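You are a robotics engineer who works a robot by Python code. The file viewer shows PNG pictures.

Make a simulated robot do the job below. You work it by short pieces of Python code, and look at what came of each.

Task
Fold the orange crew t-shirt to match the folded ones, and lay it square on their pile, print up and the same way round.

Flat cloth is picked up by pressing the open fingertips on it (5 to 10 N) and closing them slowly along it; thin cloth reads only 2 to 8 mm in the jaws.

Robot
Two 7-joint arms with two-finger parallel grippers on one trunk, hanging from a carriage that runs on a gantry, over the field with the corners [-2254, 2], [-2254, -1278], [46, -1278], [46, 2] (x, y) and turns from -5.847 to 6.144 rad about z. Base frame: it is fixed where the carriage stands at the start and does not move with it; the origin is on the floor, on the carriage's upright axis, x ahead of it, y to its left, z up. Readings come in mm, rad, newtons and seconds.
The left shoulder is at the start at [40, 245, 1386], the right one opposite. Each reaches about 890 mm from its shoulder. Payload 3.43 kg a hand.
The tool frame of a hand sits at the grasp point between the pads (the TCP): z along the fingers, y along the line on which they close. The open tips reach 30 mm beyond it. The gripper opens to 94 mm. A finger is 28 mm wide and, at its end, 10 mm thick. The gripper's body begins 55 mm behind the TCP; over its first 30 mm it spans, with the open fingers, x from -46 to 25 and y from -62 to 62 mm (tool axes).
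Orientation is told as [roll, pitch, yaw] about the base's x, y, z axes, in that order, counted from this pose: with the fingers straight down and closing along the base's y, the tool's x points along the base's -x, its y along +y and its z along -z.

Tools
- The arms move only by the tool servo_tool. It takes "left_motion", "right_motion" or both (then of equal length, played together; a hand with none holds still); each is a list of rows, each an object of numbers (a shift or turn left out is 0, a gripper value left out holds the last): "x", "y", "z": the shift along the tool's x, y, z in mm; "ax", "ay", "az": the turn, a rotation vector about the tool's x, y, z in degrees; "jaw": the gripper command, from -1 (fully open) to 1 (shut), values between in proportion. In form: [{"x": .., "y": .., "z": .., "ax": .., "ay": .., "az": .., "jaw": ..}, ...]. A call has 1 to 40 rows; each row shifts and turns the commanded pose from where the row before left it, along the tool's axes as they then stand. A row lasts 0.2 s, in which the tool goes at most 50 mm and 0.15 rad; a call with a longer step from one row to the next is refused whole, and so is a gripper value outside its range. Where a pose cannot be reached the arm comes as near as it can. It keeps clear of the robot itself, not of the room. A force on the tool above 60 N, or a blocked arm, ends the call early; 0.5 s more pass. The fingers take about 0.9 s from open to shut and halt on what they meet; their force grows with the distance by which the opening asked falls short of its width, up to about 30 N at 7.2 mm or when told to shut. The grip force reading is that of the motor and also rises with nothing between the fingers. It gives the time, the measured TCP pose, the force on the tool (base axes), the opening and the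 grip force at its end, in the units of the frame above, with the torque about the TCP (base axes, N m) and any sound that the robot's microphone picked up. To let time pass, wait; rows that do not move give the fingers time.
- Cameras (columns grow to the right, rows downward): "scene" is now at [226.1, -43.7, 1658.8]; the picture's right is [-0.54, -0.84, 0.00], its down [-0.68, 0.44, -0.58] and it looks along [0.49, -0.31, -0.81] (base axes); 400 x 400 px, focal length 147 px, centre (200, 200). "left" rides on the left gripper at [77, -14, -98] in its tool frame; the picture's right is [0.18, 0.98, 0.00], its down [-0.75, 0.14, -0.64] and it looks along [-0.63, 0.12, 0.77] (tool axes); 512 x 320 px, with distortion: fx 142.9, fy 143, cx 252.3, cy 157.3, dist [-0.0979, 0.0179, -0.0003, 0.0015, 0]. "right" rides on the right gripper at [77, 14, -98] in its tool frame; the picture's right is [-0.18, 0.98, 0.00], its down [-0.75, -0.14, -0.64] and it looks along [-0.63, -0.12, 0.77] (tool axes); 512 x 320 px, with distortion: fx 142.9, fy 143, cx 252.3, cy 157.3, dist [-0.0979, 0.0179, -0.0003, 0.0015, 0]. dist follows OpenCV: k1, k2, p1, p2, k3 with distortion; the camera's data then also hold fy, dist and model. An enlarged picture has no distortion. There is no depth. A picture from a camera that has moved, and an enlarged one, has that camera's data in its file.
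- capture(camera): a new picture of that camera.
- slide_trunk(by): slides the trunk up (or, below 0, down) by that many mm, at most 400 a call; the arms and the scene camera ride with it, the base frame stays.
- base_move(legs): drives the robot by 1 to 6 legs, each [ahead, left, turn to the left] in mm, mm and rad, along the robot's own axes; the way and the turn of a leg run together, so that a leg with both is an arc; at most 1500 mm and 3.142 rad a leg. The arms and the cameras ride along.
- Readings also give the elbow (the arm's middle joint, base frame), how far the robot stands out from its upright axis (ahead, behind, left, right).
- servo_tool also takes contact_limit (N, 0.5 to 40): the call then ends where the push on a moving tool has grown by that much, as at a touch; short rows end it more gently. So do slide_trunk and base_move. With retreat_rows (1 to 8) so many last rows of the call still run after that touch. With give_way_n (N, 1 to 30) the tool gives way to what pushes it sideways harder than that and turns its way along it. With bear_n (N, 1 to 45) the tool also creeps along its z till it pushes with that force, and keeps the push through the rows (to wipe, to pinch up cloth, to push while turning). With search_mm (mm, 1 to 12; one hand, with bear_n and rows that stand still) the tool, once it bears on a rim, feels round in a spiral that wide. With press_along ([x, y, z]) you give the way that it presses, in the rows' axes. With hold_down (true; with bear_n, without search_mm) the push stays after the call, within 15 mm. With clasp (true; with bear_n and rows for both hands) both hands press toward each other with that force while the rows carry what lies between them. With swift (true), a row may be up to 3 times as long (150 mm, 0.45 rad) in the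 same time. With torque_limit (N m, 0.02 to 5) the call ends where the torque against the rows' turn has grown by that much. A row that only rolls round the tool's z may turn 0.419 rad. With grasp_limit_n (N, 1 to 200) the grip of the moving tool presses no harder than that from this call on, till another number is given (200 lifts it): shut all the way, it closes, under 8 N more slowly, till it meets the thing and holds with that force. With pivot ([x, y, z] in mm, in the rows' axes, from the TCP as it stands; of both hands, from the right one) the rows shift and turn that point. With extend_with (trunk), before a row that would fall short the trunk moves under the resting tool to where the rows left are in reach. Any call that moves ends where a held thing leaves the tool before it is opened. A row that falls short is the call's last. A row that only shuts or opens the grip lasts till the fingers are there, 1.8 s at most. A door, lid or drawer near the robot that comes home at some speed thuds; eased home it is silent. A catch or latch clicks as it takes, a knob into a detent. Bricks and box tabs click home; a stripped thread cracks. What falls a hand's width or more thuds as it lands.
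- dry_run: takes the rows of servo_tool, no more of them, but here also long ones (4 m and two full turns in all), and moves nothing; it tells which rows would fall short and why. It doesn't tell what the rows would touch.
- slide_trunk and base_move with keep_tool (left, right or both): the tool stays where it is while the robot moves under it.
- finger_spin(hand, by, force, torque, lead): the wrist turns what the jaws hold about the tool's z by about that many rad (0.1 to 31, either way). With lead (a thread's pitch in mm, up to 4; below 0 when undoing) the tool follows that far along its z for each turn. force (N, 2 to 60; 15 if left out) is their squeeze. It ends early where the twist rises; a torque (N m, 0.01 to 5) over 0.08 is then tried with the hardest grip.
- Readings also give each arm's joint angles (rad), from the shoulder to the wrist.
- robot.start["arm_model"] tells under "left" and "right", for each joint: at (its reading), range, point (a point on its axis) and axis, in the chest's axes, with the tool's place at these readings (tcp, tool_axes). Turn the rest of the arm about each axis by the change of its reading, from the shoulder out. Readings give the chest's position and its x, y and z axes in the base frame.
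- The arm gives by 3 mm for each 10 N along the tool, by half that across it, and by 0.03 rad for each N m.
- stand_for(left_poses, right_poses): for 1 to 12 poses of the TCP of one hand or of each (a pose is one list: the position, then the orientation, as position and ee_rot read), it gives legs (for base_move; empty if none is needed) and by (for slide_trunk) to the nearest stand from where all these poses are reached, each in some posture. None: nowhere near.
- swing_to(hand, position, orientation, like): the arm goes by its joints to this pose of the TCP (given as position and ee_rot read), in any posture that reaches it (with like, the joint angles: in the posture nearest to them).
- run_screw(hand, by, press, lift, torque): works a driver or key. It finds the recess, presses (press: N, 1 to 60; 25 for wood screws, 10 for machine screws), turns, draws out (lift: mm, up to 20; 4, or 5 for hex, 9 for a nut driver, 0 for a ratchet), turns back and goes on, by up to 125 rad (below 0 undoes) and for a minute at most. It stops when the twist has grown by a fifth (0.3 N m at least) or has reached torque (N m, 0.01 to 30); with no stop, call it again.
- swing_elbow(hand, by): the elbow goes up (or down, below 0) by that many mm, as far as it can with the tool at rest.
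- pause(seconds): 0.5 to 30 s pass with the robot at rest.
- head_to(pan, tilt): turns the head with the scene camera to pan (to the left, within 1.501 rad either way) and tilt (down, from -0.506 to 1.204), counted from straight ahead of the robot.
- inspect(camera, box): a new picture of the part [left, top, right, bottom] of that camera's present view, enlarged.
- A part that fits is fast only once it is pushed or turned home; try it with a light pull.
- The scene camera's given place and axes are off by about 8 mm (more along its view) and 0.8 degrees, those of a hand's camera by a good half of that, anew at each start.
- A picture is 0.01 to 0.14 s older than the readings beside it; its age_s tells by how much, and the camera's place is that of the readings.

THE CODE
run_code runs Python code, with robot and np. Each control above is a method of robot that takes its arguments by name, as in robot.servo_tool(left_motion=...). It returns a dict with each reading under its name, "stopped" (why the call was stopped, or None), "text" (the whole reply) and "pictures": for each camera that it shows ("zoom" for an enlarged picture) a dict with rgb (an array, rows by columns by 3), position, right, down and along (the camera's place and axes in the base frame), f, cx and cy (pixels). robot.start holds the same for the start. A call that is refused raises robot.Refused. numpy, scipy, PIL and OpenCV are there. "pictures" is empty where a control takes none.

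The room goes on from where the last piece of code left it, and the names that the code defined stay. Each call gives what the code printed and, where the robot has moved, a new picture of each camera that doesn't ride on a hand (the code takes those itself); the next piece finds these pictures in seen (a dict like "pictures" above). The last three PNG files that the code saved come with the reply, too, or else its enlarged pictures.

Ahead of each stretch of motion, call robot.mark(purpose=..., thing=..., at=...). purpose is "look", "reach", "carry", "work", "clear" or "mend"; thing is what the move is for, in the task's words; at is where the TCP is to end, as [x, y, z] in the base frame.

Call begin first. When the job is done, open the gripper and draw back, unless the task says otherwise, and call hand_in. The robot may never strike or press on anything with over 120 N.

Request:
begin()

```text
The code runs in /workdir/runs/start0.
clock: 0.0
left_position: [534.2, -7.2, 1012.2]
left_ee_rot: [-0.002, 0.0, 0.0]
left_contact_force: [0.0, 0.0, 0.0]
left_torque: [0.0, 0.0, 0.0]
left_opening: 94.0
left_finger_force: 0.1
left_joint angles: [0.524, -0.206, -0.511, 1.346, 0.281, -1.909, 0.276]
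left_elbow: [228.0, 161.0, 1115.0]
right_position: [358.8, -439.2, 1126.5]
right_ee_rot: [0.0, 0.0, 0.0]
right_contact_force: [0.0, 0.0, 0.0]
right_torque: [0.0, 0.0, 0.0]
right_opening: 94.0
right_finger_force: 0.1
right_joint angles: [-0.468, 1.861, 0.312, 2.117, -1.292, 0.131, 2.248]
right_elbow: [114.0, -569.0, 1467.0]
trunk travel left (down, up): [-539.0, 242.0]
robot x, y, heading: [2.2, -2.4, -0.002]
stands out: [580.0, 90.0, 310.0, 650.0]
chest position: [-0.0, -1.1, 1386.2]
chest axes: [[1.0, 0.0, 0.0], [0.0, 1.0, 0.0], [0.0, 0.0, 1.0]]
head pan, tilt: [-0.572, 0.953]
at 0 s; pictures: scene
```

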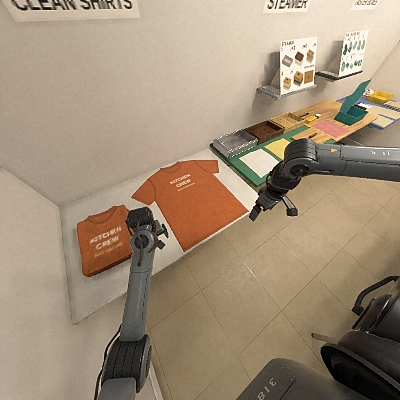

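```python
print(robot.start.keys())
s=robot.start['pictures']['scene']
print({k:v for k,v in s.items() if k!='rgb'})
from PIL import Image
r1=robot.inspect(camera='scene',box=[60,130,280,300])
print(r1['text'])
r2=robot.inspect(camera='scene',box=[70,195,150,285])
r3=robot.inspect(camera='scene',box=[125,145,260,260])
print(robot.start['arm_model'])
```

```text
dict_keys(['stopped', 'text', 'clock', 'left_position', 'left_ee_rot', 'left_contact_force', 'left_torque', 'left_opening', 'left_finger_force', 'left_joint angles', 'left_elbow', 'right_position', 'right_ee_rot', 'right_contact_force', 'right_torque', 'right_opening', 'right_finger_force', 'right_joint angles', 'right_elbow', 'trunk travel left (down, up)', 'robot x, y, heading', 'stands out', 'chest position', 'chest axes', 'head pan, tilt', 'pictures', 'arm_model'])
{'position': array([ 226.1,  -43.7, 1658.8]), 'right': array([-0.5421, -0.8403,  0.    ]), 'down': array([-0.6847,  0.4417, -0.5798]), 'along': array([ 0.4872, -0.3143, -0.8148]), 'f': 146.6, 'cx': 200.0, 'cy': 200.0, 'age_s': 0.024}
1.82 times; it has an f, cx and cy of its own
{'left': {'at': [0.52342, -0.20543, -0.51173, 1.3453, 0.28117, -1.90974, 0.27524], 'range': [[-1.15192, 2.96706], [-0.40143, 2.56563], [-2.56563, 2.56563], [0.03491, 2.51327], [-1.46608, 1.46608], [-2.00713, 2.00713], [-3.00197, 3.00197]], 'point': [[40.0, 173.2, 0.0], [40.0, 246.2, 0.0], [89.7, 225.5, -86.2], [227.8, 162.1, -270.9], [463.4, 14.1, -210.0], [534.3, -5.9, -184.0], [534.3, -6.0, -239.0]], 'axis': [[0.0, -1.0, 0.0], [0.8661, 0.0, 0.4999], [-0.4894, 0.2039, 0.8479], [-0.513, -0.8536, -0.0908], [-0.3193, 0.0916, 0.9432], [-0.2718, -0.9624, 0.0014], [0.0008, 0.0013, 1.0]], 'slides': [False, False, False, False, False, False, False], 'tcp': [534.2, -6.2, -374.0], 'tool_axes':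 [[-1.0, -0.0001, 0.0008], [-0.0001, 1.0, -0.0013], [-0.0008, -0.0013, -1.0]]}, 'right': {'at': [-0.46792, 1.86035, 0.31329, 2.11743, -1.29085, 0.1316, 2.24781], 'range': [[-1.15192, 2.96706], [-0.40143, 2.56563], [-2.56563, 2.56563], [0.03491, 2.51327], [-1.46608, 1.46608], [-2.00713, 2.00713], [-3.00197, 3.00197]], 'point': [[40.0, -173.2, 0.0], [40.0, -246.2, 0.0], [53.1, -343.6, 25.9], [114.3, -568.1, 81.2], [352.3, -430.0, 7.8], [358.8, -438.1, -69.7], [358.8, -438.1, -124.7]], 'axis': [[0.0, -1.0, 0.0], [-0.8925, 0.0, 0.4511], [0.1288, -0.9584, 0.2548], [0.1363, 0.2716, 0.9527], [0.6206, -0.773, 0.1316], [0.7798, 0.626, 0.0], [0.0003, -0.0004, -1.0]], 'slides': [False, False, False, False, False, False, False], 'tcp': [358.8, -438.1, -259.7], 'tool_axes': [[-1.0, 0.0006, -0.0003], [0.0006, 1.0, -0.0004], [0.0003, -0.0004, -1.0]]}}
at 0 s; pictures: 002_zoom.png, 003_zoom.png, 004_zoom.png
```

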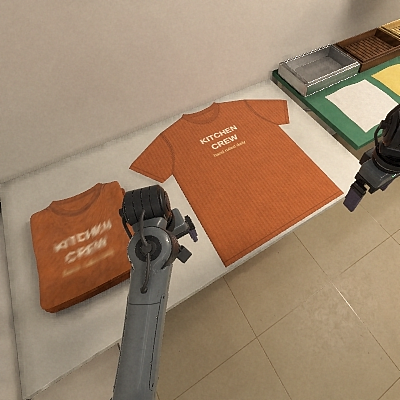

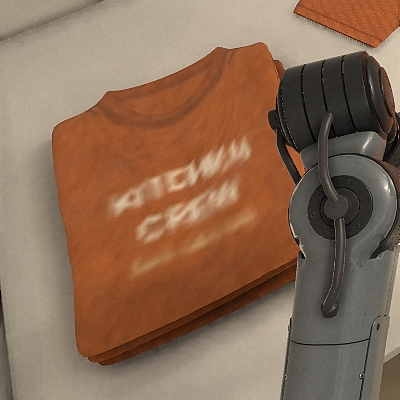

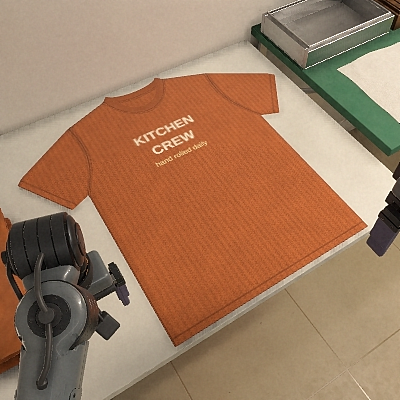

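```python
import pickle
P={}
P['s0']=s
P['z1']=r1['pictures']['zoom'];P['z2']=r2['pictures']['zoom'];P['z3']=r3['pictures']['zoom']
a=robot.capture(camera='left'); b=robot.capture(camera='right')
print(a['text']); print(a['pictures'].keys())
P['l0']=a['pictures']['left'];P['r0']=b['pictures']['right']
for k in ['l0','r0','z1']:
    print({kk:v for kk,v in P[k].items() if kk!='rgb'})
Image.fromarray(P['l0']['rgb']).resize((1024,640),Image.LANCZOS).save('l0.png')
Image.fromarray(P['r0']['rgb']).resize((1024,640),Image.LANCZOS).save('r0.png')
import os; print(os.listdir('.'))
```

```text
taken
dict_keys(['left'])
{'position': array([ 457.3,  -20.7, 1111.1]), 'right': array([-1.840e-01,  9.829e-01, -5.000e-04]), 'down': array([0.7538, 0.1414, 0.6417]), 'along': array([ 0.6308,  0.1177, -0.7669]), 'f': 142.9, 'cx': 252.3, 'cy': 157.3, 'fy': 143.0, 'dist': array([-0.0979,  0.0179, -0.0003,  0.0015,  0.    ]), 'model': 'radial', 'age_s': 0.045}
{'position': array([ 283. , -424.4, 1224.1]), 'right': array([1.849e-01, 9.828e-01, 5.000e-04]), 'down': array([ 0.7531, -0.142 ,  0.6424]), 'along': array([ 0.6314, -0.1185, -0.7664]), 'f': 142.9, 'cx': 252.3, 'cy': 157.3, 'fy': 143.0, 'dist': array([-0.0979,  0.0179, -0.0003,  0.0015,  0.    ]), 'model': 'radial', 'age_s': 0.041}
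{'position': array([ 226.1,  -43.7, 1658.8]), 'right': array([-0.5421, -0.8403,  0.    ]), 'down': array([-0.6847,  0.4417, -0.5798]), 'along': array([ 0.4872, -0.3143, -0.8148]), 'f': 266.5, 'cx': 254.5, 'cy': 172.7, 'age_s': 0.024}
['now.json', '.link', '.new', '.mark', '.shown', 'l0.png', 'printed.txt', 'pics', 'r0.png']
at 0 s; pictures: l0.png, r0.png
```

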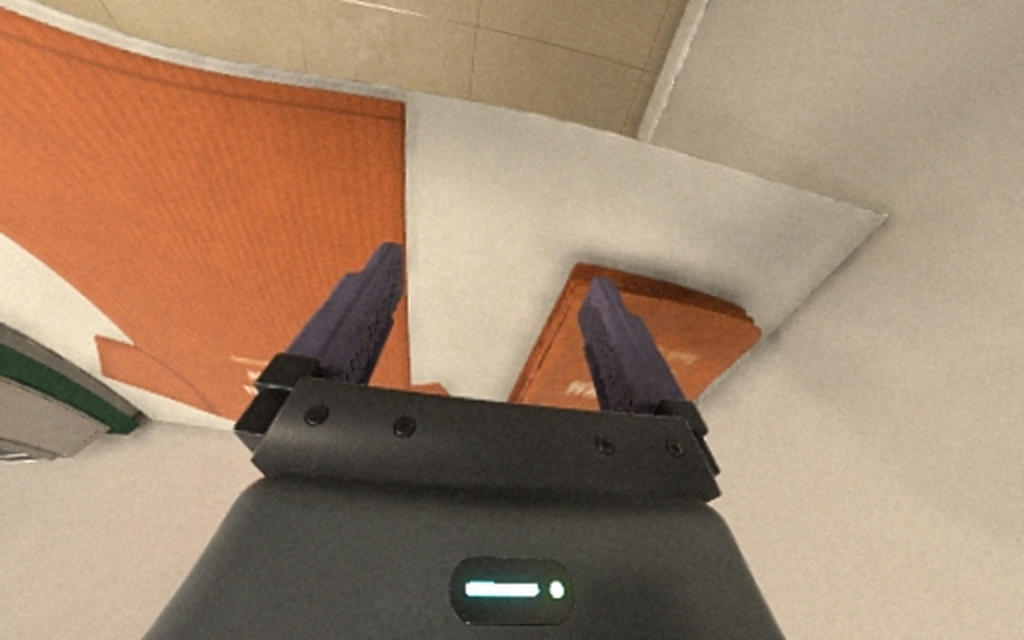

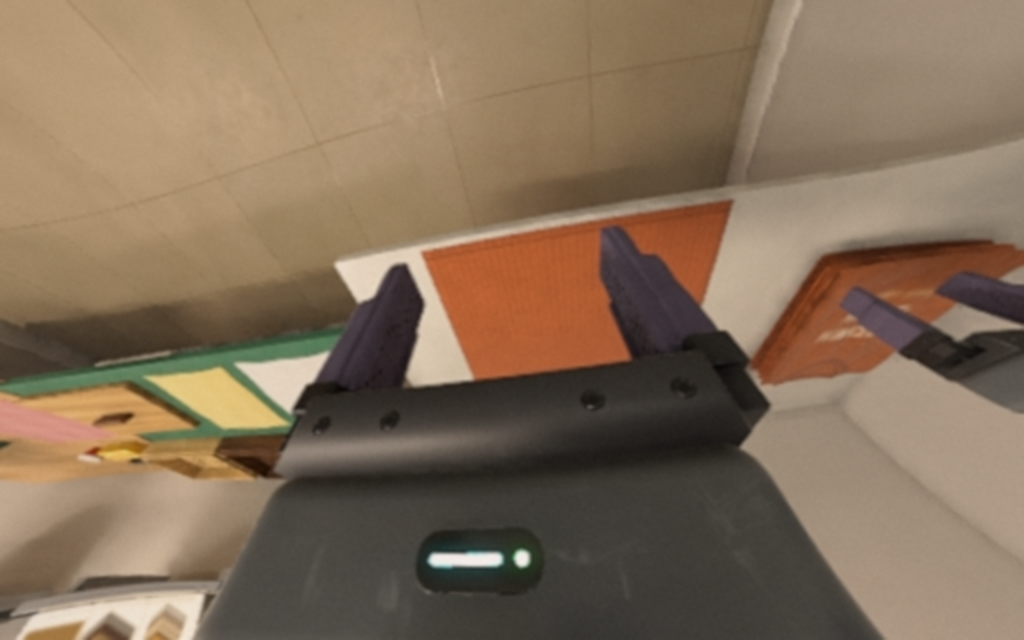

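```python
import cv2
def ray(p,u,v):
    if 'dist' in p:
        K=np.array([[p['f'],0,p['cx']],[0,p['fy'],p['cy']],[0,0,1]])
        xy=cv2.undistortPointsIter(np.array([[[u,v]]],float),K,np.array(p['dist']),None,None,(3,100,1e-9))[0,0]
    else: xy=[(u-p['cx'])/p['f'],(v-p['cy'])/p['f']]
    d=p['right']*xy[0]+p['down']*xy[1]+p['along']
    return np.array(p['position'],float),d/np.linalg.norm(d)
def tri(obs):
    A=np.zeros((3,3));b=np.zeros(3);R=[]
    for p,u,v in obs:
        o,d=ray(p,u,v);M=np.eye(3)-np.outer(d,d);A+=M;b+=M@o;R.append((o,M))
    X=np.linalg.solve(A,b)
    return X.round(1),[round(float(np.linalg.norm(M@(X-o))),1) for o,M in R]
def onz(p,u,v,z):
    o,d=ray(p,u,v);return o+d*(z-o[2])/d[2]
def proj(p,X):
    X=np.asarray(X,float)-p['position']
    w=X@p['along'];x=X@p['right']/w;y=X@p['down']/w
    if 'dist' in p:
        k1,k2,p1,p2,k3=p['dist'];r2=x*x+y*y;k=1+k1*r2+k2*r2**2+k3*r2**3
        x,y=x*k+2*p1*x*y+p2*(r2+2*x*x),y*k+p1*(r2+2*y*y)+2*p2*x*y
    return np.where(w>0,p['f']*x+p['cx'],-1e4),np.where(w>0,p.get('fy',p['f'])*y+p['cy'],-1e4)
def top(p,z,xr=(350,1200),yr=(-850,600),sc=1.0,grid=100,name=None):
    xs=np.arange(xr[1],xr[0],-1/sc);ys=np.arange(yr[1],yr[0],-1/sc)
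    Y,X=np.meshgrid(ys,xs)
    u,v=proj(p,np.stack([X,Y,np.full_like(X,z)],-1))
    im=cv2.remap(np.ascontiguousarray(p['rgb']),u.astype('f4'),v.astype('f4'),cv2.INTER_CUBIC)
    if grid:
        ov=im.copy()
        for x in range(int(np.ceil(xr[0]/grid)*grid),xr[1],grid):
            r=int(round((xr[1]-x)*sc));cv2.line(ov,(0,r),(im.shape[1],r),(0,255,255),1);cv2.putText(im,str(x),(2,r-2),0,0.4,(0,0,255),1);cv2.putText(ov,str(x),(2,r-2),0,0.4,(0,0,255),1)
        for y in range(int(np.ceil(yr[0]/grid)*grid),yr[1],grid):
            c=int(round((yr[1]-y)*sc));cv2.line(ov,(c,0),(c,im.shape[0]),(0,255,255),1);cv2.putText(im,str(y),(c+2,12),0,0.4,(0,0,255),1);cv2.putText(ov,str(y),(c+2,12),0,0.4,(0,0,255),1)
        im=cv2.addWeighted(im,0.7,ov,0.3,0)
    if name: Image.fromarray(im).save(name)
    return im
print(tri([(P['z3'],176,346),(P['l0'],202.3,50.3),(P['r0'],366.2,99.8)]))
print(tri([(P['l0'],202.3,50.3),(P['r0'],366.2,99.8)]))
print(tri([(P['z3'],368,228),(P['r0'],211.2,125.3)]))
print(tri([(P['z1'],22,399),(P['l0'],443,107)]))
print(tri([(P['z3'],278,114),(P['l0'],47.5,167.5)]))
```

```text
(array([ 477.8, -104.9,  800.7]), [4.6, 5.0, 6.2])
(array([ 475.8, -107.2,  801.2]), [5.0, 5.0])
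(array([ 471.3, -596.8,  805.6]), [1.9, 1.9])
(array([476.5, 488.5, 778.9]), [4.5, 4.5])
(array([ 865.3, -636.6,  820.8]), [0.0, 0.0])
at 0 s; pictures: none, as the robot has not moved
```

```python
top(P['z3'],800,xr=(400,1200),yr=(-850,150),name='t1.png')
top(P['z2'],835,xr=(500,1100),yr=(-50,550),sc=1.5,name='t2.png')
top(P['l0'],800,xr=(400,1200),yr=(-850,550),sc=0.8,name='t3.png')
```

```text
at 0 s; pictures: t1.png, t2.png, t3.png
```

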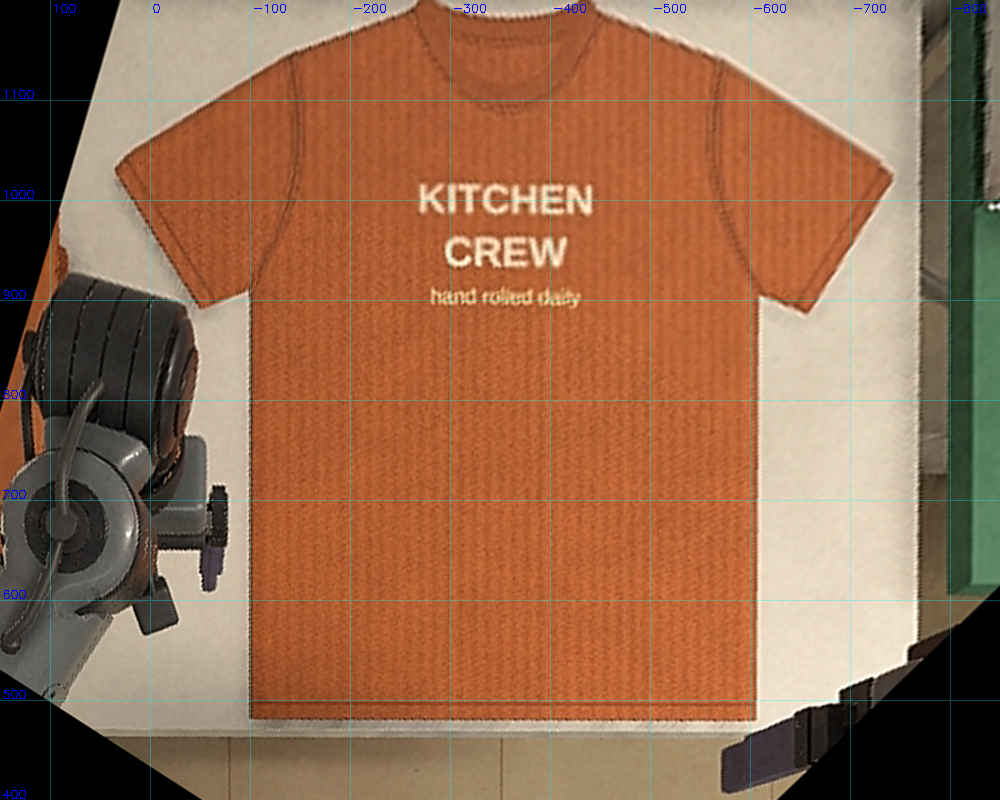

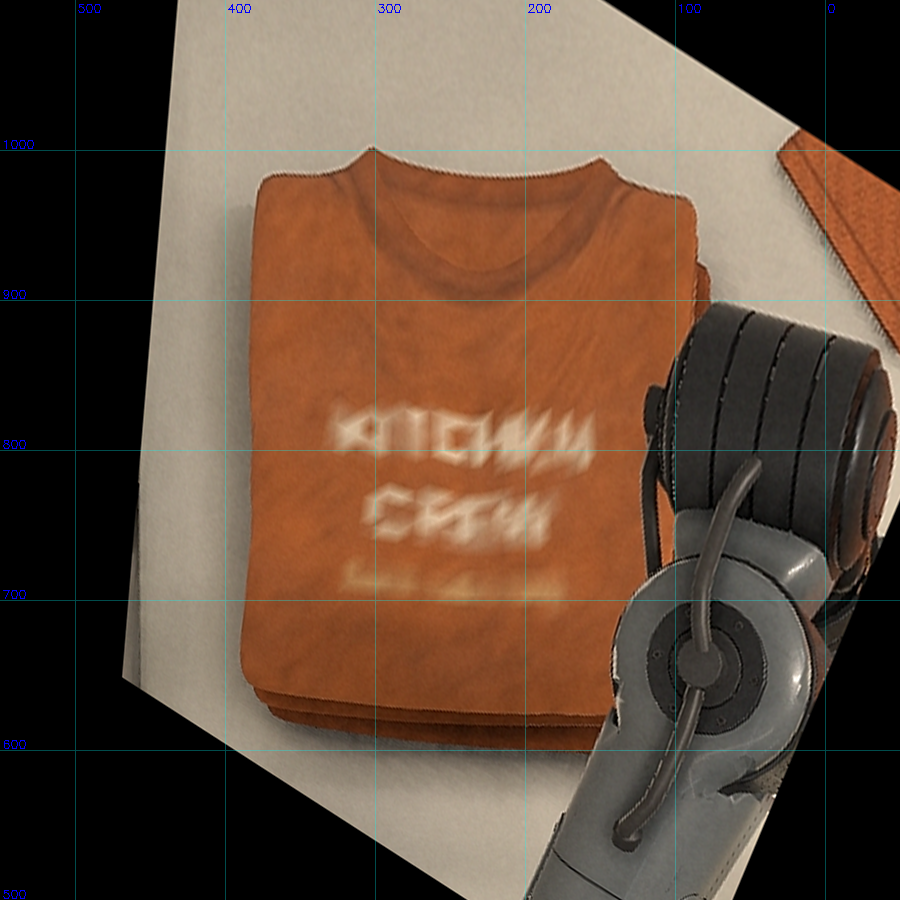

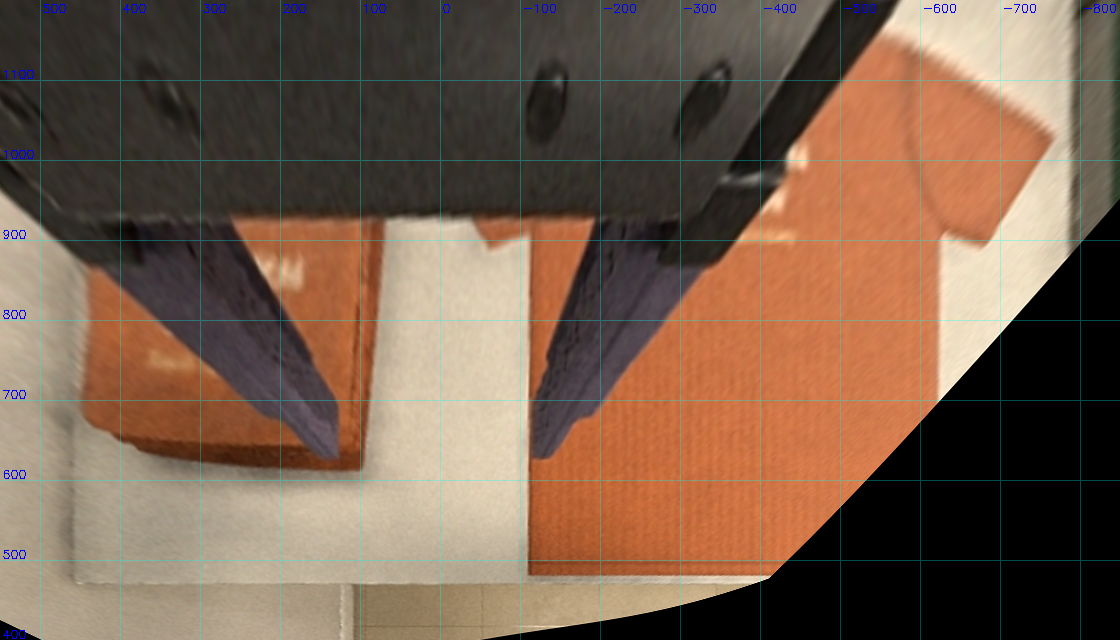

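```python
a=robot.inspect(camera='left',box=[250,115,390,205]);P['lz1']=a['pictures']['zoom']
b=robot.inspect(camera='right',box=[370,105,512,200]);P['rz1']=b['pictures']['zoom']
c=robot.inspect(camera='scene',box=[72,225,139,292]);P['z4']=c['pictures']['zoom']
for k in ['lz1','rz1','z4']:
    print(P[k]['rgb'].shape,{kk:v for kk,v in P[k].items() if kk!='rgb'})
    im=Image.fromarray(P[k]['rgb']);im.resize((im.width*2,im.height*2),Image.LANCZOS).save(k+'.png')
```

```text
(320, 512, 3) {'position': array([ 457.3,  -20.7, 1111.1]), 'right': array([-1.840e-01,  9.829e-01, -5.000e-04]), 'down': array([0.7538, 0.1414, 0.6417]), 'along': array([ 0.6308,  0.1177, -0.7669]), 'f': 462.1, 'cx': 15.1, 'cy': 149.9, 'age_s': 0.045}
(320, 512, 3) {'position': array([ 283. , -424.4, 1224.1]), 'right': array([1.849e-01, 9.828e-01, 5.000e-04]), 'down': array([ 0.7531, -0.142 ,  0.6424]), 'along': array([ 0.6314, -0.1185, -0.7664]), 'f': 420.6, 'cx': -350.4, 'cy': 175.7, 'age_s': 0.041}
(400, 400, 3) {'position': array([ 226.1,  -43.7, 1658.8]), 'right': array([-0.5421, -0.8403,  0.    ]), 'down': array([-0.6847,  0.4417, -0.5798]), 'along': array([ 0.4872, -0.3143, -0.8148]), 'f': 875.1, 'cx': 764.2, 'cy': -149.3, 'age_s': 0.024}
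at 0 s; pictures: lz1.png, rz1.png, z4.png
```

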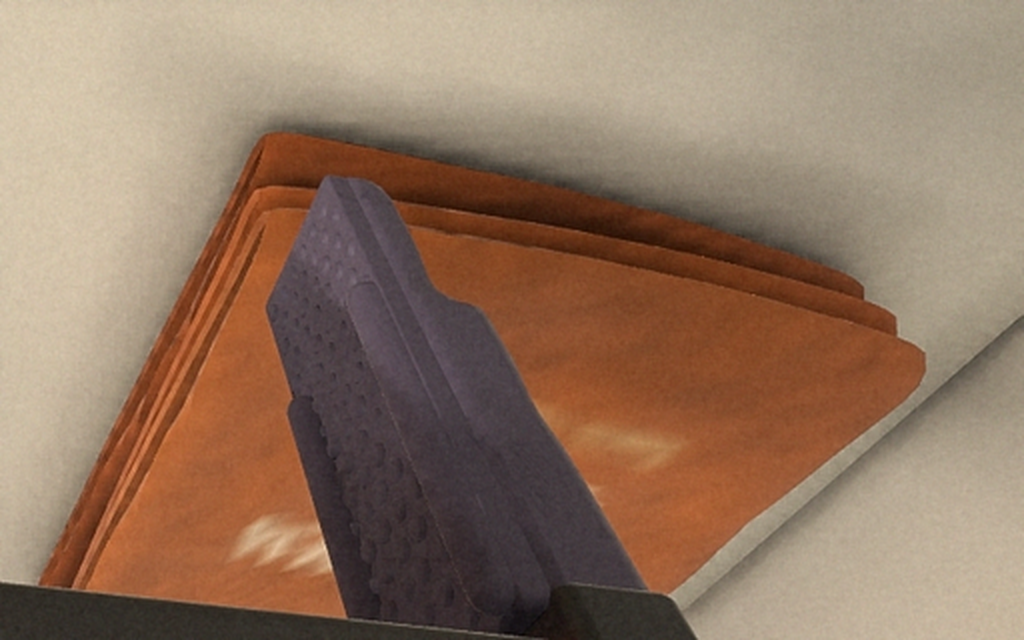

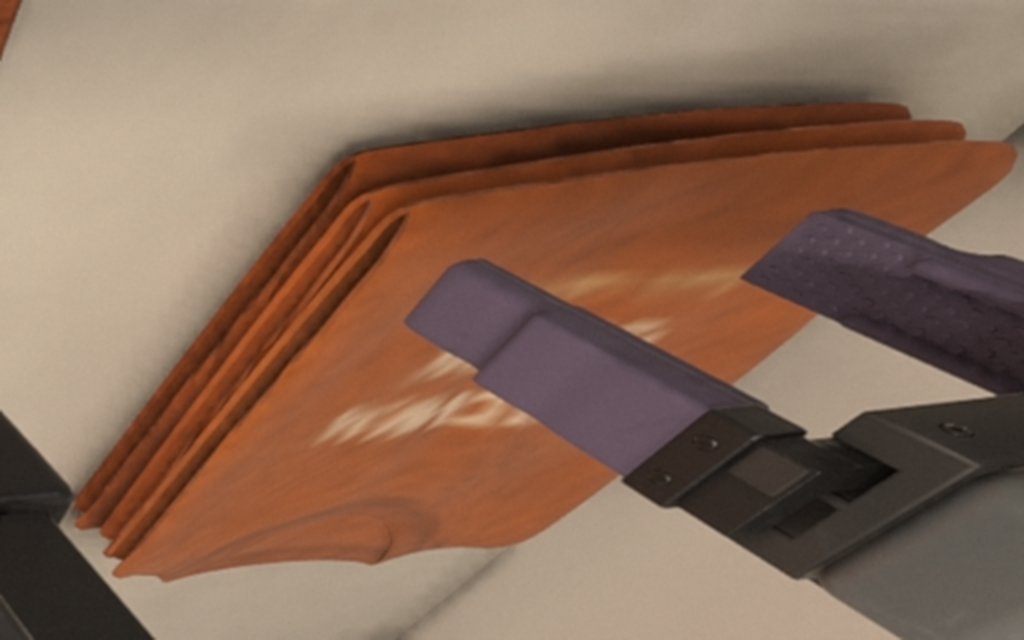

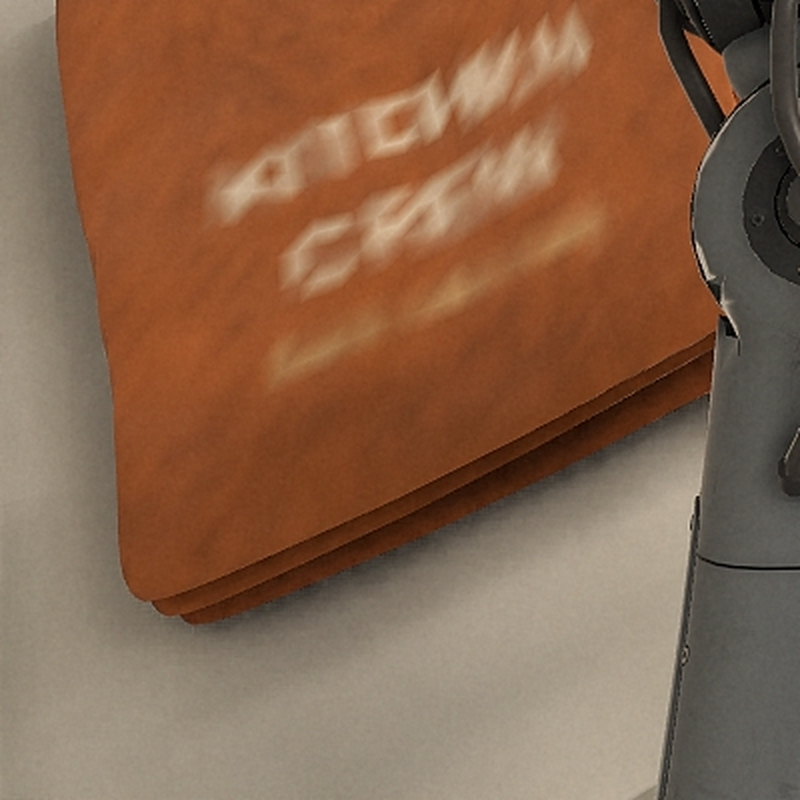

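```python
print(tri([(P['lz1'],461,178),(P['rz1'],507,74),(P['z4'],65,296)]))
print(tri([(P['z2'],218,47),(P['rz1'],82.5,290)]))
print(tri([(P['z2'],108,91),(P['rz1'],187.5,281.5)]))
print(tri([(P['z2'],265,44),(P['rz1'],57,286)]))
print(tri([(P['lz1'],133,106),(P['rz1'],204,103)]))
print(tri([(P['lz1'],133,68),(P['rz1'],176,78)]))
top(P['s0'],800,xr=(400,1400),yr=(-900,600),sc=0.7,name='t1.png')
from scipy.spatial.transform import Rotation as Rot
from scipy.optimize import least_squares
AM=robot.start['arm_model']
def fk(side,q):
    m=AM[side];R=np.eye(3);t=np.zeros(3);pts=[]
    for i in range(7):
        p=np.array(m['point'][i]);a=np.array(m['axis'][i]);a=a/np.linalg.norm(a)
        pts.append(R@p+t)
        Ri=Rot.from_rotvec(a*(q[i]-m['at'][i])).as_matrix()
        t=R@(p-Ri@p)+t;R=R@Ri
    return R@np.array(m['tcp'])+t,R@np.array(m['tool_axes']).T,np.array(pts)
for sd in ['left','right']:
    print(fk(sd,np.zeros(7))[0].round(),fk(sd,np.zeros(7))[1].round(2),fk(sd,np.zeros(7))[2].round())
```

```text
(array([643.2, 388.1, 835.3]), [3.6, 9.9, 6.6])
(array([989.6, 153.8, 826.1]), [9.6, 9.6])
(array([996.6, 307.2, 826.2]), [10.5, 10.5])
(array([945.2,  89.8, 839.9]), [8.7, 8.7])
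(array([610.4,  91.5, 849.8]), [7.5, 7.5])
(array([604.9,  98.6, 807.1]), [7.2, 7.2])
[  40.  246. -890.] [[-1. -0. -0.]
 [-0.  1. -0.]
 [ 0. -0. -1.]] [[  40.  173.    0.]
 [  40.  246.    0.]
 [  40.  246. -102.]
 [  71.  246. -339.]
 [  40.  246. -622.]
 [  40.  246. -700.]
 [  40.  246. -755.]]
[  40. -246. -890.] [[-1. -0. -0.]
 [-0.  1.  0.]
 [ 0.  0. -1.]] [[  40. -173.    0.]
 [  40. -246.    0.]
 [  40. -246. -102.]
 [  71. -246. -339.]
 [  40. -246. -622.]
 [  40. -246. -700.]
 [  40. -246. -755.]]
at 0 s; pictures: t1.png
```

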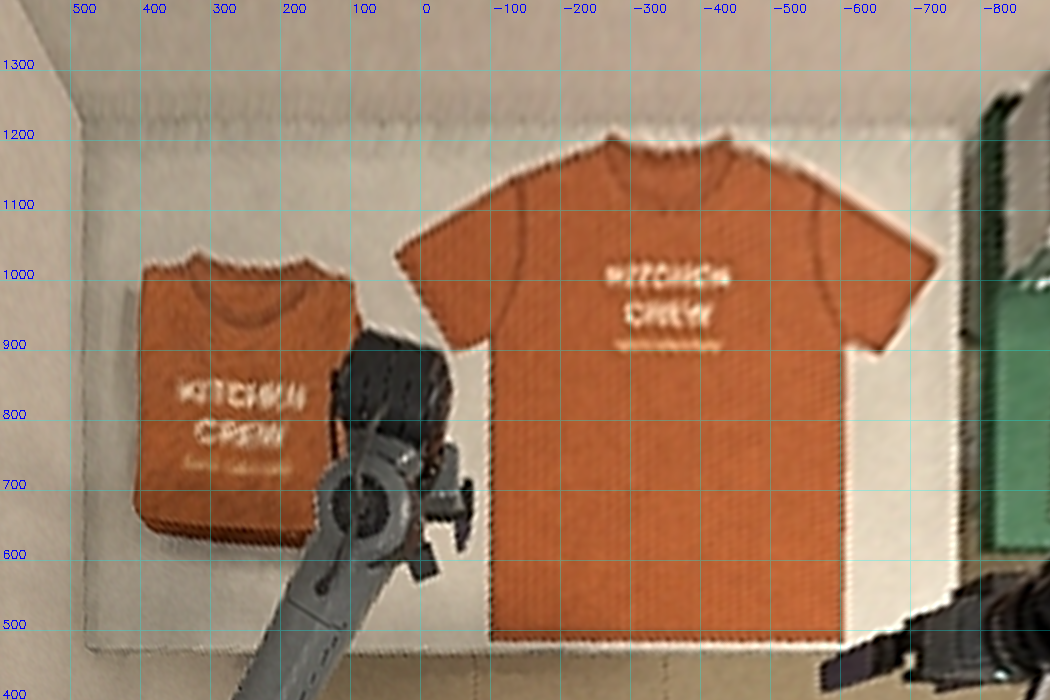

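```python
R0=np.diag([-1.,1,-1])
def ori(yaw,tilt=0,side=0):
    # tilt>0: fingers point to +x ; side>0: fingers point to +y
    return Rot.from_euler('x',side,degrees=True).as_matrix()@Rot.from_euler('y',-tilt,degrees=True).as_matrix()@Rot.from_euler('z',yaw,degrees=True).as_matrix()@R0
def R_of(e): return Rot.from_euler('xyz',e).as_matrix()@R0
def e_of(R): return Rot.from_matrix(R@R0.T).as_euler('xyz').tolist()
S=dict(robot.start)
def upd(r,show=True):
    for k,v in r.items():
        if k not in('pictures','text'): S[k]=v
    if show:
        print('stopped',r.get('stopped'),'t',r.get('clock'))
        for sd in('left','right'):
            print(' ',sd,S[sd+'_position'],S[sd+'_ee_rot'],'F',S[sd+'_contact_force'],'open',S[sd+'_opening'],'grip',S[sd+'_finger_force'],'elb',S[sd+'_elbow'],'q',S[sd+'_joint angles'])
        print('  base',S['robot x, y, heading'],'chest',S['chest position'])
    return r
def pose(sd): return np.array(S[sd+'_position'],float),R_of(S[sd+'_ee_rot'])
def jaw(mm): return float(np.clip(1-2*mm/94,-1,1))
def rows_from(p,R,path):
    out=[]
    for w in path:
        p2,R2=np.array(w[0],float),w[1]
        d=R.T@(p2-p);a=Rot.from_matrix(R.T@R2).as_rotvec(degrees=True)
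        r=dict(x=float(d[0]),y=float(d[1]),z=float(d[2]),ax=float(a[0]),ay=float(a[1]),az=float(a[2]))
        if len(w)>2 and w[2] is not None: r['jaw']=float(w[2])
        out.append(r);p,R=p2,R2
    return out
def seg(p,R,p2,R2,n,j=None,ease=False):
    rv=Rot.from_matrix(R2@R.T).as_rotvec();o=[]
    for i in range(1,n+1):
        t=i/n
        if ease: t=0.5*t+0.5*(0.5-0.5*np.cos(np.pi*t))
        o.append((np.array(p)+(np.array(p2)-np.array(p))*t,Rot.from_rotvec(rv*t).as_matrix()@R,j))
    return o
def ik(sd,p,R,chest,q0,head=0,w=3):
    Rc=Rot.from_euler('z',head).as_matrix();pl=Rc.T@(np.array(p)-chest);Rl=Rc.T@R
    lo,hi=np.array(AM[sd]['range']).T
    q0=np.clip(q0,lo+1e-3,hi-1e-3)
    def f(q):
        a,b,_=fk(sd,q);return np.r_[a-pl,300*Rot.from_matrix(b@Rl.T).as_rotvec(),w*(q-q0)]
    r=least_squares(f,q0,bounds=(lo,hi))
    return r.x,np.linalg.norm(r.fun[:6]),Rc@fk(sd,r.x)[2][3]+chest
ch=np.array([46,-353,1386.])
for sd,y,yaw in[('left',-125,-90),('right',-582,90),('left',-125,90),('right',-582,-90)]:
    q=np.array([0.3,0.5,0,1.4,0,-1.2,0])
    print(sd,yaw)
    for x,z,t in[(520,900,0),(520,830,0),(560,1150,20),(560,1520,60),(430,1450,50),(650,1300,40),(850,1130,35),(700,1020,25),(510,840,20)]:
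        q,e,el=ik(sd,[x,y,z],ori(yaw,t),ch,q)
        print((x,z,t),q.round(2),round(e,1),el.round())
```

```text
left -90
(520, 900, 0) [ 0.16 -0.1   0.16  1.59 -0.62 -1.78 -1.11] 0.1 [ 171. -134. 1058.]
(520, 830, 0) [ 0.16  0.02  0.04  1.4  -0.56 -1.56 -1.06] 0.0 [ 169. -100. 1056.]
(560, 1150, 20) [ 0.32 -0.   -0.04  2.07 -0.01 -2.01 -1.52] 14.0 [ 224. -110. 1075.]
(560, 1520, 60) [ 0.98  0.   -0.05  2.18  0.   -2.01 -1.52] 41.0 [ 385. -107. 1223.]
(430, 1450, 50) [ 0.61  0.02 -0.07  2.51  0.   -2.01 -1.5 ] 120.8 [ 305. -102. 1126.]
(650, 1300, 40) [ 0.69  0.   -0.05  1.95  0.   -1.94 -1.52] 0.0 [ 326. -108. 1145.]
(850, 1130, 35) [ 0.98 -0.01 -0.04  0.86 -0.   -1.22 -1.53] 0.1 [ 384. -112. 1222.]
(700, 1020, 25) [ 0.48 -0.   -0.05  1.44 -0.   -1.48 -1.52] 0.0 [ 270. -109. 1100.]
(510, 840, 20) [-0.1   0.03 -0.07  1.68  0.02 -1.23 -1.51] 0.0 [  84. -100. 1046.]
right 90
(520, 900, 0) [ 0.16 -0.1   0.16  1.59 -0.62 -1.78 -1.11] 0.1 [ 171. -572. 1058.]
(520, 830, 0) [ 0.16  0.02  0.05  1.4  -0.56 -1.56 -1.06] 0.0 [ 169. -606. 1056.]
(560, 1150, 20) [ 0.32 -0.   -0.04  2.07 -0.01 -2.01 -1.52] 14.0 [ 224. -597. 1075.]
(560, 1520, 60) [ 0.98  0.   -0.05  2.18  0.   -2.01 -1.52] 41.0 [ 385. -599. 1223.]
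(430, 1450, 50) [ 0.61  0.02 -0.06  2.51  0.   -2.01 -1.51] 120.8 [ 305. -604. 1126.]
(650, 1300, 40) [ 0.69  0.   -0.05  1.95  0.   -1.94 -1.53] 0.0 [ 326. -598. 1145.]
(850, 1130, 35) [ 0.98 -0.01 -0.03  0.86 -0.   -1.22 -1.53] 0.1 [ 384. -594. 1222.]
(700, 1020, 25) [ 0.48 -0.   -0.04  1.44 -0.   -1.48 -1.53] 0.0 [ 270. -597. 1100.]
(510, 840, 20) [-0.1   0.03 -0.07  1.68  0.02 -1.23 -1.51] 0.0 [  84. -606. 1046.]
left 90
(520, 900, 0) [ 0.18  0.1  -0.28  1.58  0.73 -1.78  1.12] 0.1 [ 177.  -83. 1059.]
(520, 830, 0) [ 0.16 -0.03 -0.14  1.39  0.64 -1.55  1.07] 0.0 [ 172. -123. 1057.]
(560, 1150, 20) [ 0.33  0.01 -0.06  2.07  0.01 -2.01  1.61] 14.0 [ 224. -106. 1075.]
(560, 1520, 60) [ 0.98  0.   -0.05  2.18  0.   -2.01  1.62] 41.0 [ 385. -107. 1223.]
(430, 1450, 50) [ 0.61  0.02 -0.07  2.51  0.   -2.01  1.64] 120.8 [ 305. -102. 1126.]
(650, 1300, 40) [ 0.69  0.   -0.05  1.95  0.   -1.94  1.62] 0.0 [ 326. -108. 1145.]
(850, 1130, 35) [ 0.98 -0.01 -0.04  0.86 -0.   -1.22  1.61] 0.1 [ 384. -112. 1222.]
(700, 1020, 25) [ 0.48 -0.   -0.05  1.44 -0.   -1.48  1.62] 0.0 [ 270. -109. 1100.]
(510, 840, 20) [-0.1   0.03 -0.07  1.68  0.02 -1.23  1.63] 0.0 [  84. -100. 1046.]
right -90
(520, 900, 0) [ 0.18  0.1  -0.28  1.58  0.72 -1.78  1.12] 0.1 [ 177. -623. 1059.]
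(520, 830, 0) [ 0.16 -0.03 -0.13  1.39  0.64 -1.55  1.07] 0.0 [ 172. -584. 1057.]
(560, 1150, 20) [ 0.32  0.01 -0.05  2.07  0.01 -2.01  1.61] 14.1 [ 224. -600. 1075.]
(560, 1520, 60) [ 0.98  0.   -0.05  2.18  0.   -2.01  1.62] 41.0 [ 385. -599. 1223.]
(430, 1450, 50) [ 0.61  0.02 -0.06  2.51  0.   -2.01  1.63] 120.8 [ 305. -604. 1126.]
(650, 1300, 40) [ 0.69  0.   -0.05  1.95  0.   -1.94  1.61] 0.0 [ 326. -598. 1145.]
(850, 1130, 35) [ 0.98 -0.01 -0.03  0.86 -0.   -1.22  1.61] 0.1 [ 384. -594. 1222.]
(700, 1020, 25) [ 0.48 -0.   -0.04  1.44 -0.   -1.48  1.61] 0.0 [ 269. -597. 1100.]
(510, 840, 20) [-0.1   0.03 -0.07  1.68  0.02 -1.23  1.63] 0.0 [  84. -606. 1046.]
at 0 s; pictures: none, as the robot has not moved
```

```python
robot.mark(purpose='reach',thing='orange crew t-shirt',at=[520,-125,900])
r=upd(robot.base_move(legs=[[44,-351,0.002]]))
print(r['text'])
r=upd(robot.head_to(pan=0.0,tilt=1.0),False)
print(r['text'][-300:])
```

```text
stopped None t 2.4
  left [577.4, -351.6, 1012.1] [0.0, 0.0, 0.0] F [-0.8, 0.6, -1.7] open 94.0 grip 0.0 elb [271.0, -184.0, 1115.0] q [0.524, -0.204, -0.511, 1.346, 0.281, -1.909, 0.276]
  right [402.0, -783.8, 1126.4] [0.0, 0.0, 0.0] F [-1.6, 0.4, -0.5] open 94.0 grip 0.0 elb [157.0, -914.0, 1467.0] q [-0.468, 1.861, 0.312, 2.117, -1.292, 0.131, 2.248]
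  base [43.6, -347.1, 0.005] chest [43.1, -345.8, 1386.2]
clock: 2.4
left_position: [577.4, -351.6, 1012.1]
left_ee_rot: [0.0, 0.0, 0.0]
left_contact_force: [-0.8, 0.6, -1.7]
left_torque: [-0.06, -0.11, 0.04]
left_opening: 94.0
left_finger_force: 0.0
left_joint angles: [0.524, -0.204, -0.511, 1.346, 0.281, -1.909, 0.276]
left_elbow: [271.0, -184.0, 1115.0]
right_position: [402.0, -783.8, 1126.4]
right_ee_rot: [0.0, 0.0, 0.0]
right_contact_force: [-1.6, 0.4, -0.5]
right_torque: [-0.09, -0.09, -0.15]
right_opening: 94.0
right_finger_force: 0.0
right_joint angles: [-0.468, 1.861, 0.312, 2.117, -1.292, 0.131, 2.248]
right_elbow: [157.0, -914.0, 1467.0]
trunk travel left (down, up): [-539.0, 242.0]
robot x, y, heading: [43.6, -347.1, 0.005]
stands out: [580.0, 90.0, 310.0, 650.0]
chest position: [43.1, -345.8, 1386.2]
chest axes: [[1.0, 0.0, 0.0], [0.0, 1.0, 0.0003], [0.0, -0.0003, 1.0]]
head pan, tilt: [-0.572, 0.953]
lbow: [158.0, -915.0, 1467.0]
trunk travel left (down, up): [-539.0, 242.0]
robot x, y, heading: [43.6, -347.6, 0.005]
stands out: [580.0, 90.0, 310.0, 650.0]
chest position: [43.2, -346.5, 1386.2]
chest axes: [[1.0, -0.0001, 0.0], [0.0001, 1.0, 0.0], [0.0, 0.0, 1.0]]
head pan, tilt: [-0.002, 1.002]
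at 4 s; pictures: scene
```

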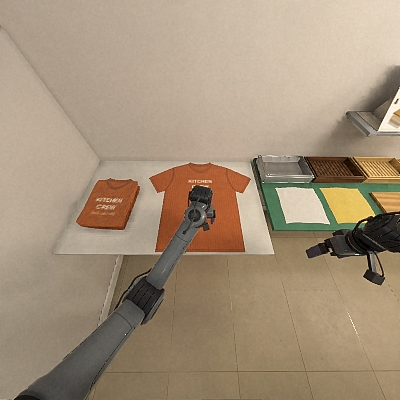

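```python
P['z5']=robot.inspect(camera='scene',box=[145,150,265,270])['pictures']['zoom']
P['z6']=robot.inspect(camera='scene',box=[72,165,144,237])['pictures']['zoom']
P['l1']=robot.capture(camera='left')['pictures']['left']
P['r1']=robot.capture(camera='right')['pictures']['right']
top(P['z5'],800,xr=(400,1300),yr=(-850,150),name='t1.png')
top(P['z6'],845,xr=(500,1100),yr=(-50,550),sc=1.5,name='t2.png')
top(P['l1'],800,xr=(400,1000),yr=(-850,150),name='t3.png')
pl,Rl=pose('left');pr,Rr=pose('right')
L=rows_from(pl,Rl,seg(pl,Rl,[520,-125,880],ori(-90),12))
Rr_=rows_from(pr,Rr,seg(pr,Rr,[520,-582,880],ori(90),12))
d=robot.dry_run(left_motion=L,right_motion=Rr_);print(d['text']);print(d.keys())
```

```text
left hand would fall short: row 2, 3, 4, 5, 6, 7, 8, 9, 10, 11, 12 (row 2: the arm would meet the robot's body; short by 18.0 mm and 0.105 rad; another posture of the arm reaches the last pose; with extend_with the robot looks for a place from which the rows are in reach)
right hand would fall short: row 8, 9, 10, 11, 12 (row 8: joint 1, 2 at its end (1 is at the shoulder); short by 12.0 mm and 0.052 rad; another posture of the arm reaches the last pose; with extend_with the robot looks for a place from which the rows are in reach)
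dict_keys(['stopped', 'text', 'left hand would fall short', 'right hand would fall short', 'pictures'])
at 4 s; pictures: scene, t1.png, t2.png, t3.png
```

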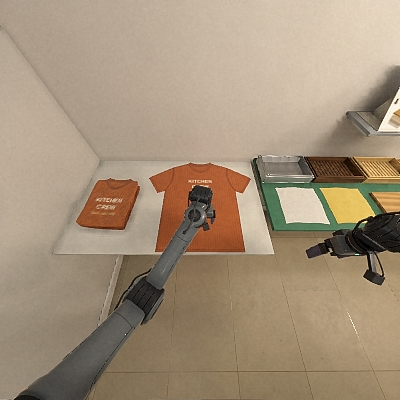

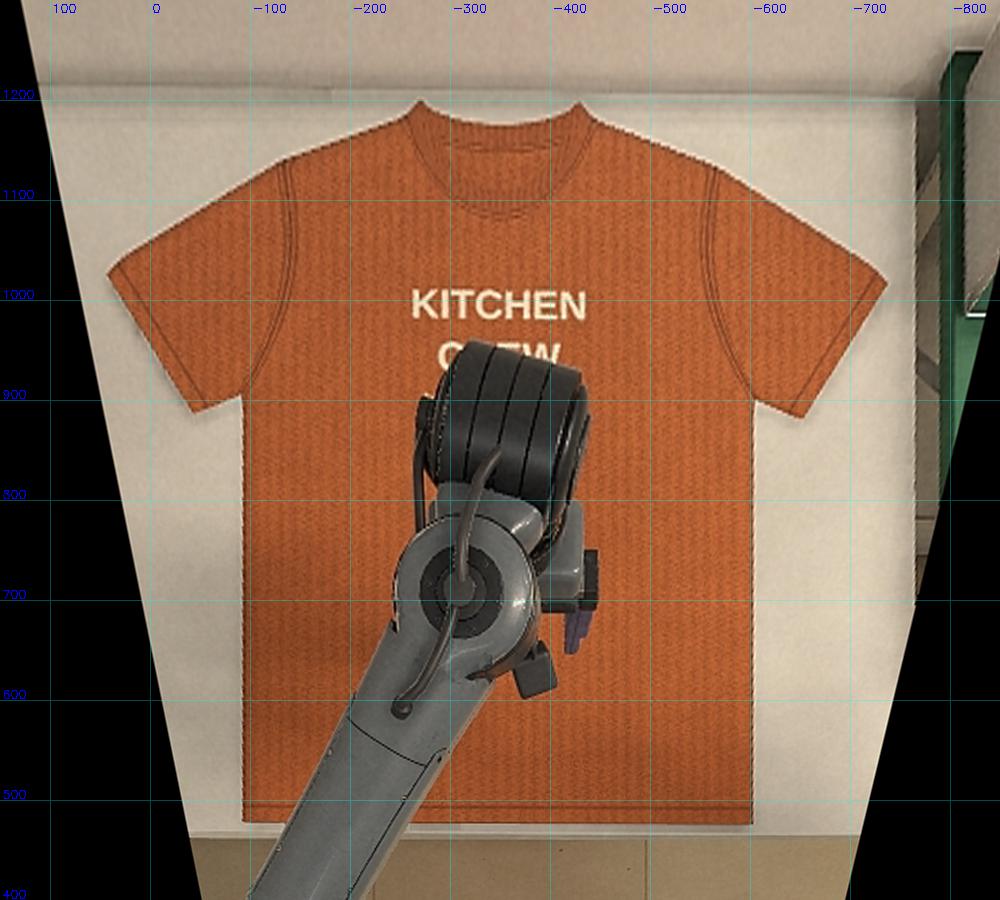

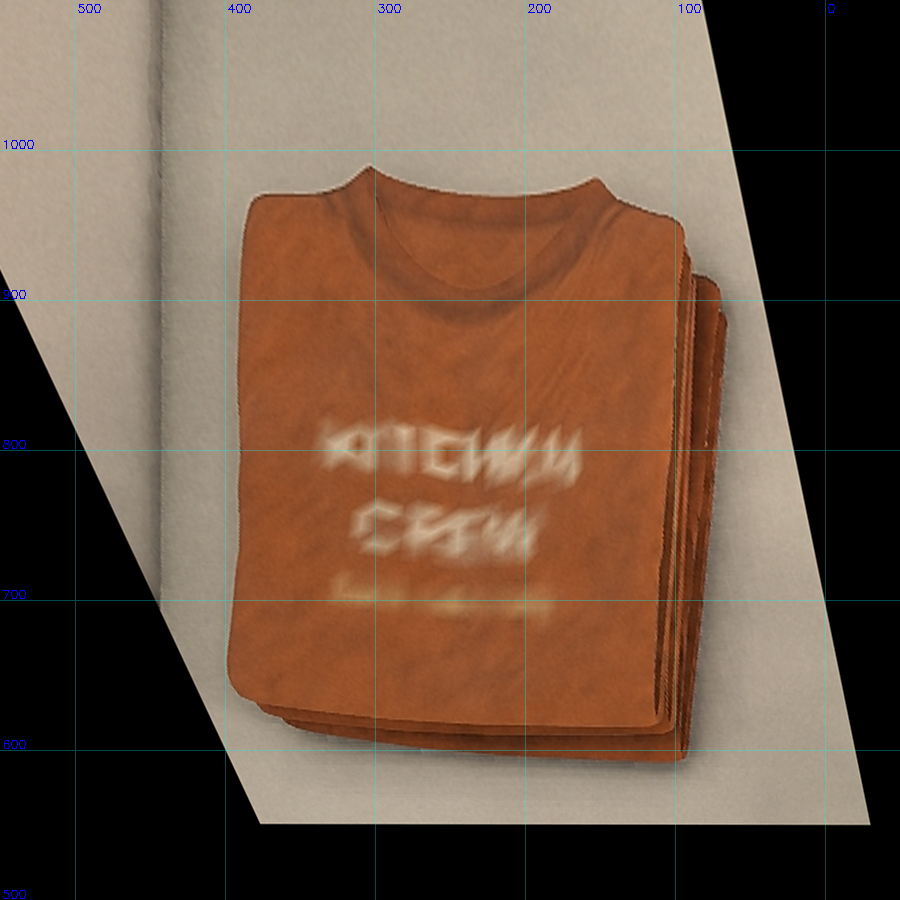

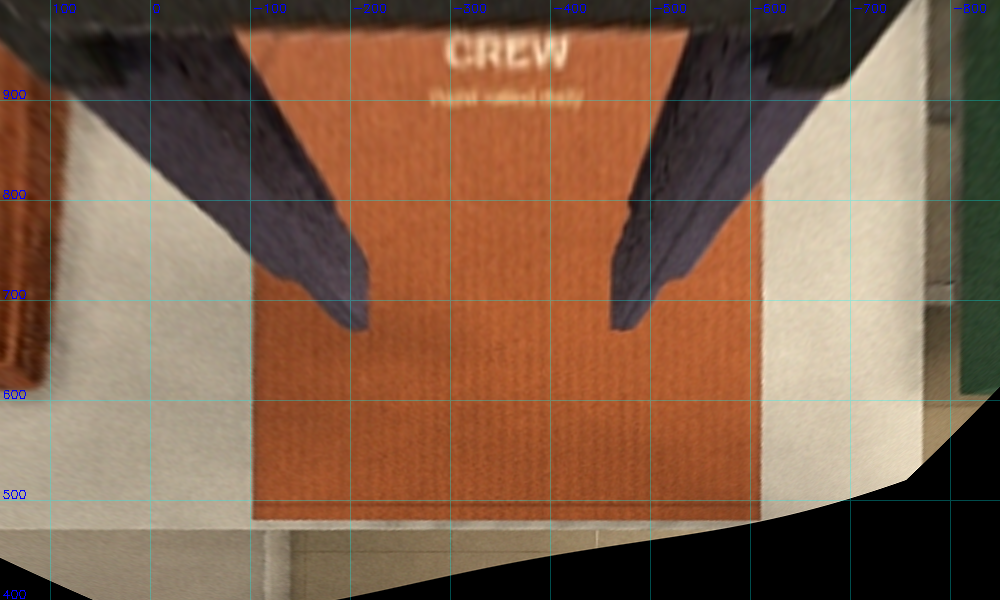

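```python
ch=np.array(S['chest position'])
for sd,y,yaw in[('left',-125,-90),('right',-585,90),('left',-125,90),('right',-585,-90)]:
  for q0 in ([0.1,0.4,-0.4,1.6,0,-1.5,-1.5*np.sign(-yaw)*(1 if sd=='left' else -1)],[0.1,0.8,-0.4,1.6,0,-1.5,-1.5*np.sign(-yaw)*(1 if sd=='left' else -1)]):
    q,e,el=ik(sd,[520,y,920],ori(yaw,0),ch,np.array(q0))
    print(sd,yaw,q.round(2),round(e,1),el.round())
for yaw in(-90,90):
  for n in (12,20):
    path=seg(pl,Rl,[540,-180,940],ori(0),n//2);path+=seg(path[-1][0],path[-1][1],[520,-125,880],ori(yaw),n)
    print(yaw,n,robot.dry_run(left_motion=rows_from(pl,Rl,path))['text'])
  print(yaw,robot.dry_run(left_motion=rows_from(pl,Rl,seg(pl,Rl,[520,-125,880],ori(yaw),12)))['text'])
  print(yaw,robot.dry_run(right_motion=rows_from(pr,Rr,seg(pr,Rr,[520,-585,880],ori(yaw),12)))['text'])
```

```text
left -90 [ 0.14  0.01 -0.1   1.66  0.12 -1.81 -1.59] 0.0 [ 163.  -99. 1055.]
left -90 [ 0.15  0.02 -0.11  1.66  0.16 -1.81 -1.62] 0.0 [ 163.  -96. 1056.]
right 90 [ 0.14  0.02 -0.06  1.67  0.11 -1.81 -1.62] 0.0 [ 162. -597. 1055.]
right 90 [ 0.14  0.03 -0.07  1.67  0.16 -1.81 -1.65] 0.0 [ 163. -600. 1055.]
left 90 [ 0.15  0.02 -0.12  1.66  0.17 -1.81  1.52] 0.0 [ 164.  -96. 1056.]
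left 90 [ 0.15  0.03 -0.13  1.66  0.22 -1.81  1.49] 0.0 [ 164.  -93. 1056.]
right -90 [ 0.14  0.03 -0.08  1.67  0.17 -1.81  1.48] 0.0 [ 163. -600. 1055.]
right -90 [ 0.15  0.04 -0.09  1.66  0.21 -1.81  1.45] 0.0 [ 163. -603. 1056.]
-90 12 left hand would fall short: row 7, 9, 10, 11, 12, 13, 14, 15, 16, 17, 18 (row 7: the arm would meet the robot's body; short by 7.0 mm and 0.122 rad; another posture of the arm reaches the last pose; with extend_with the robot looks for a place from which the rows are in reach)
-90 20 left hand would fall short: row 11, 15, 16, 17, 18, 19, 20, 21, 22, 23, 24, 25, 26, 27, 28, 29, 30 (row 11: the arm would meet the robot's body; short by 4.0 mm and 0.07 rad; another posture of the arm reaches the last pose; with extend_with the robot looks for a place from which the rows are in reach)
-90 left hand would fall short: row 2, 3, 4, 5, 6, 7, 8, 9, 10, 11, 12 (row 2: the arm would meet the robot's body; short by 18.0 mm and 0.105 rad; another posture of the arm reaches the last pose; with extend_with the robot looks for a place from which the rows are in reach)
-90 right hand would fall short: row 5, 6, 7, 8, 9, 10, 11, 12 (row 5: joint 1, 7 at its end (1 is at the shoulder); short by 15.0 mm and 0.07 rad; another posture of the arm reaches the last pose; with extend_with the robot looks for a place from which the rows are in reach)
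90 12 every row is in reach
90 20 every row is in reach
90 every row is in reach
90 right hand would fall short: row 8, 9, 10, 11, 12 (row 8: joint 1, 2 at its end (1 is at the shoulder); short by 11.0 mm and 0.052 rad; another posture of the arm reaches the last pose; with extend_with the robot looks for a place from which the rows are in reach)
at 4 s; pictures: scene
```

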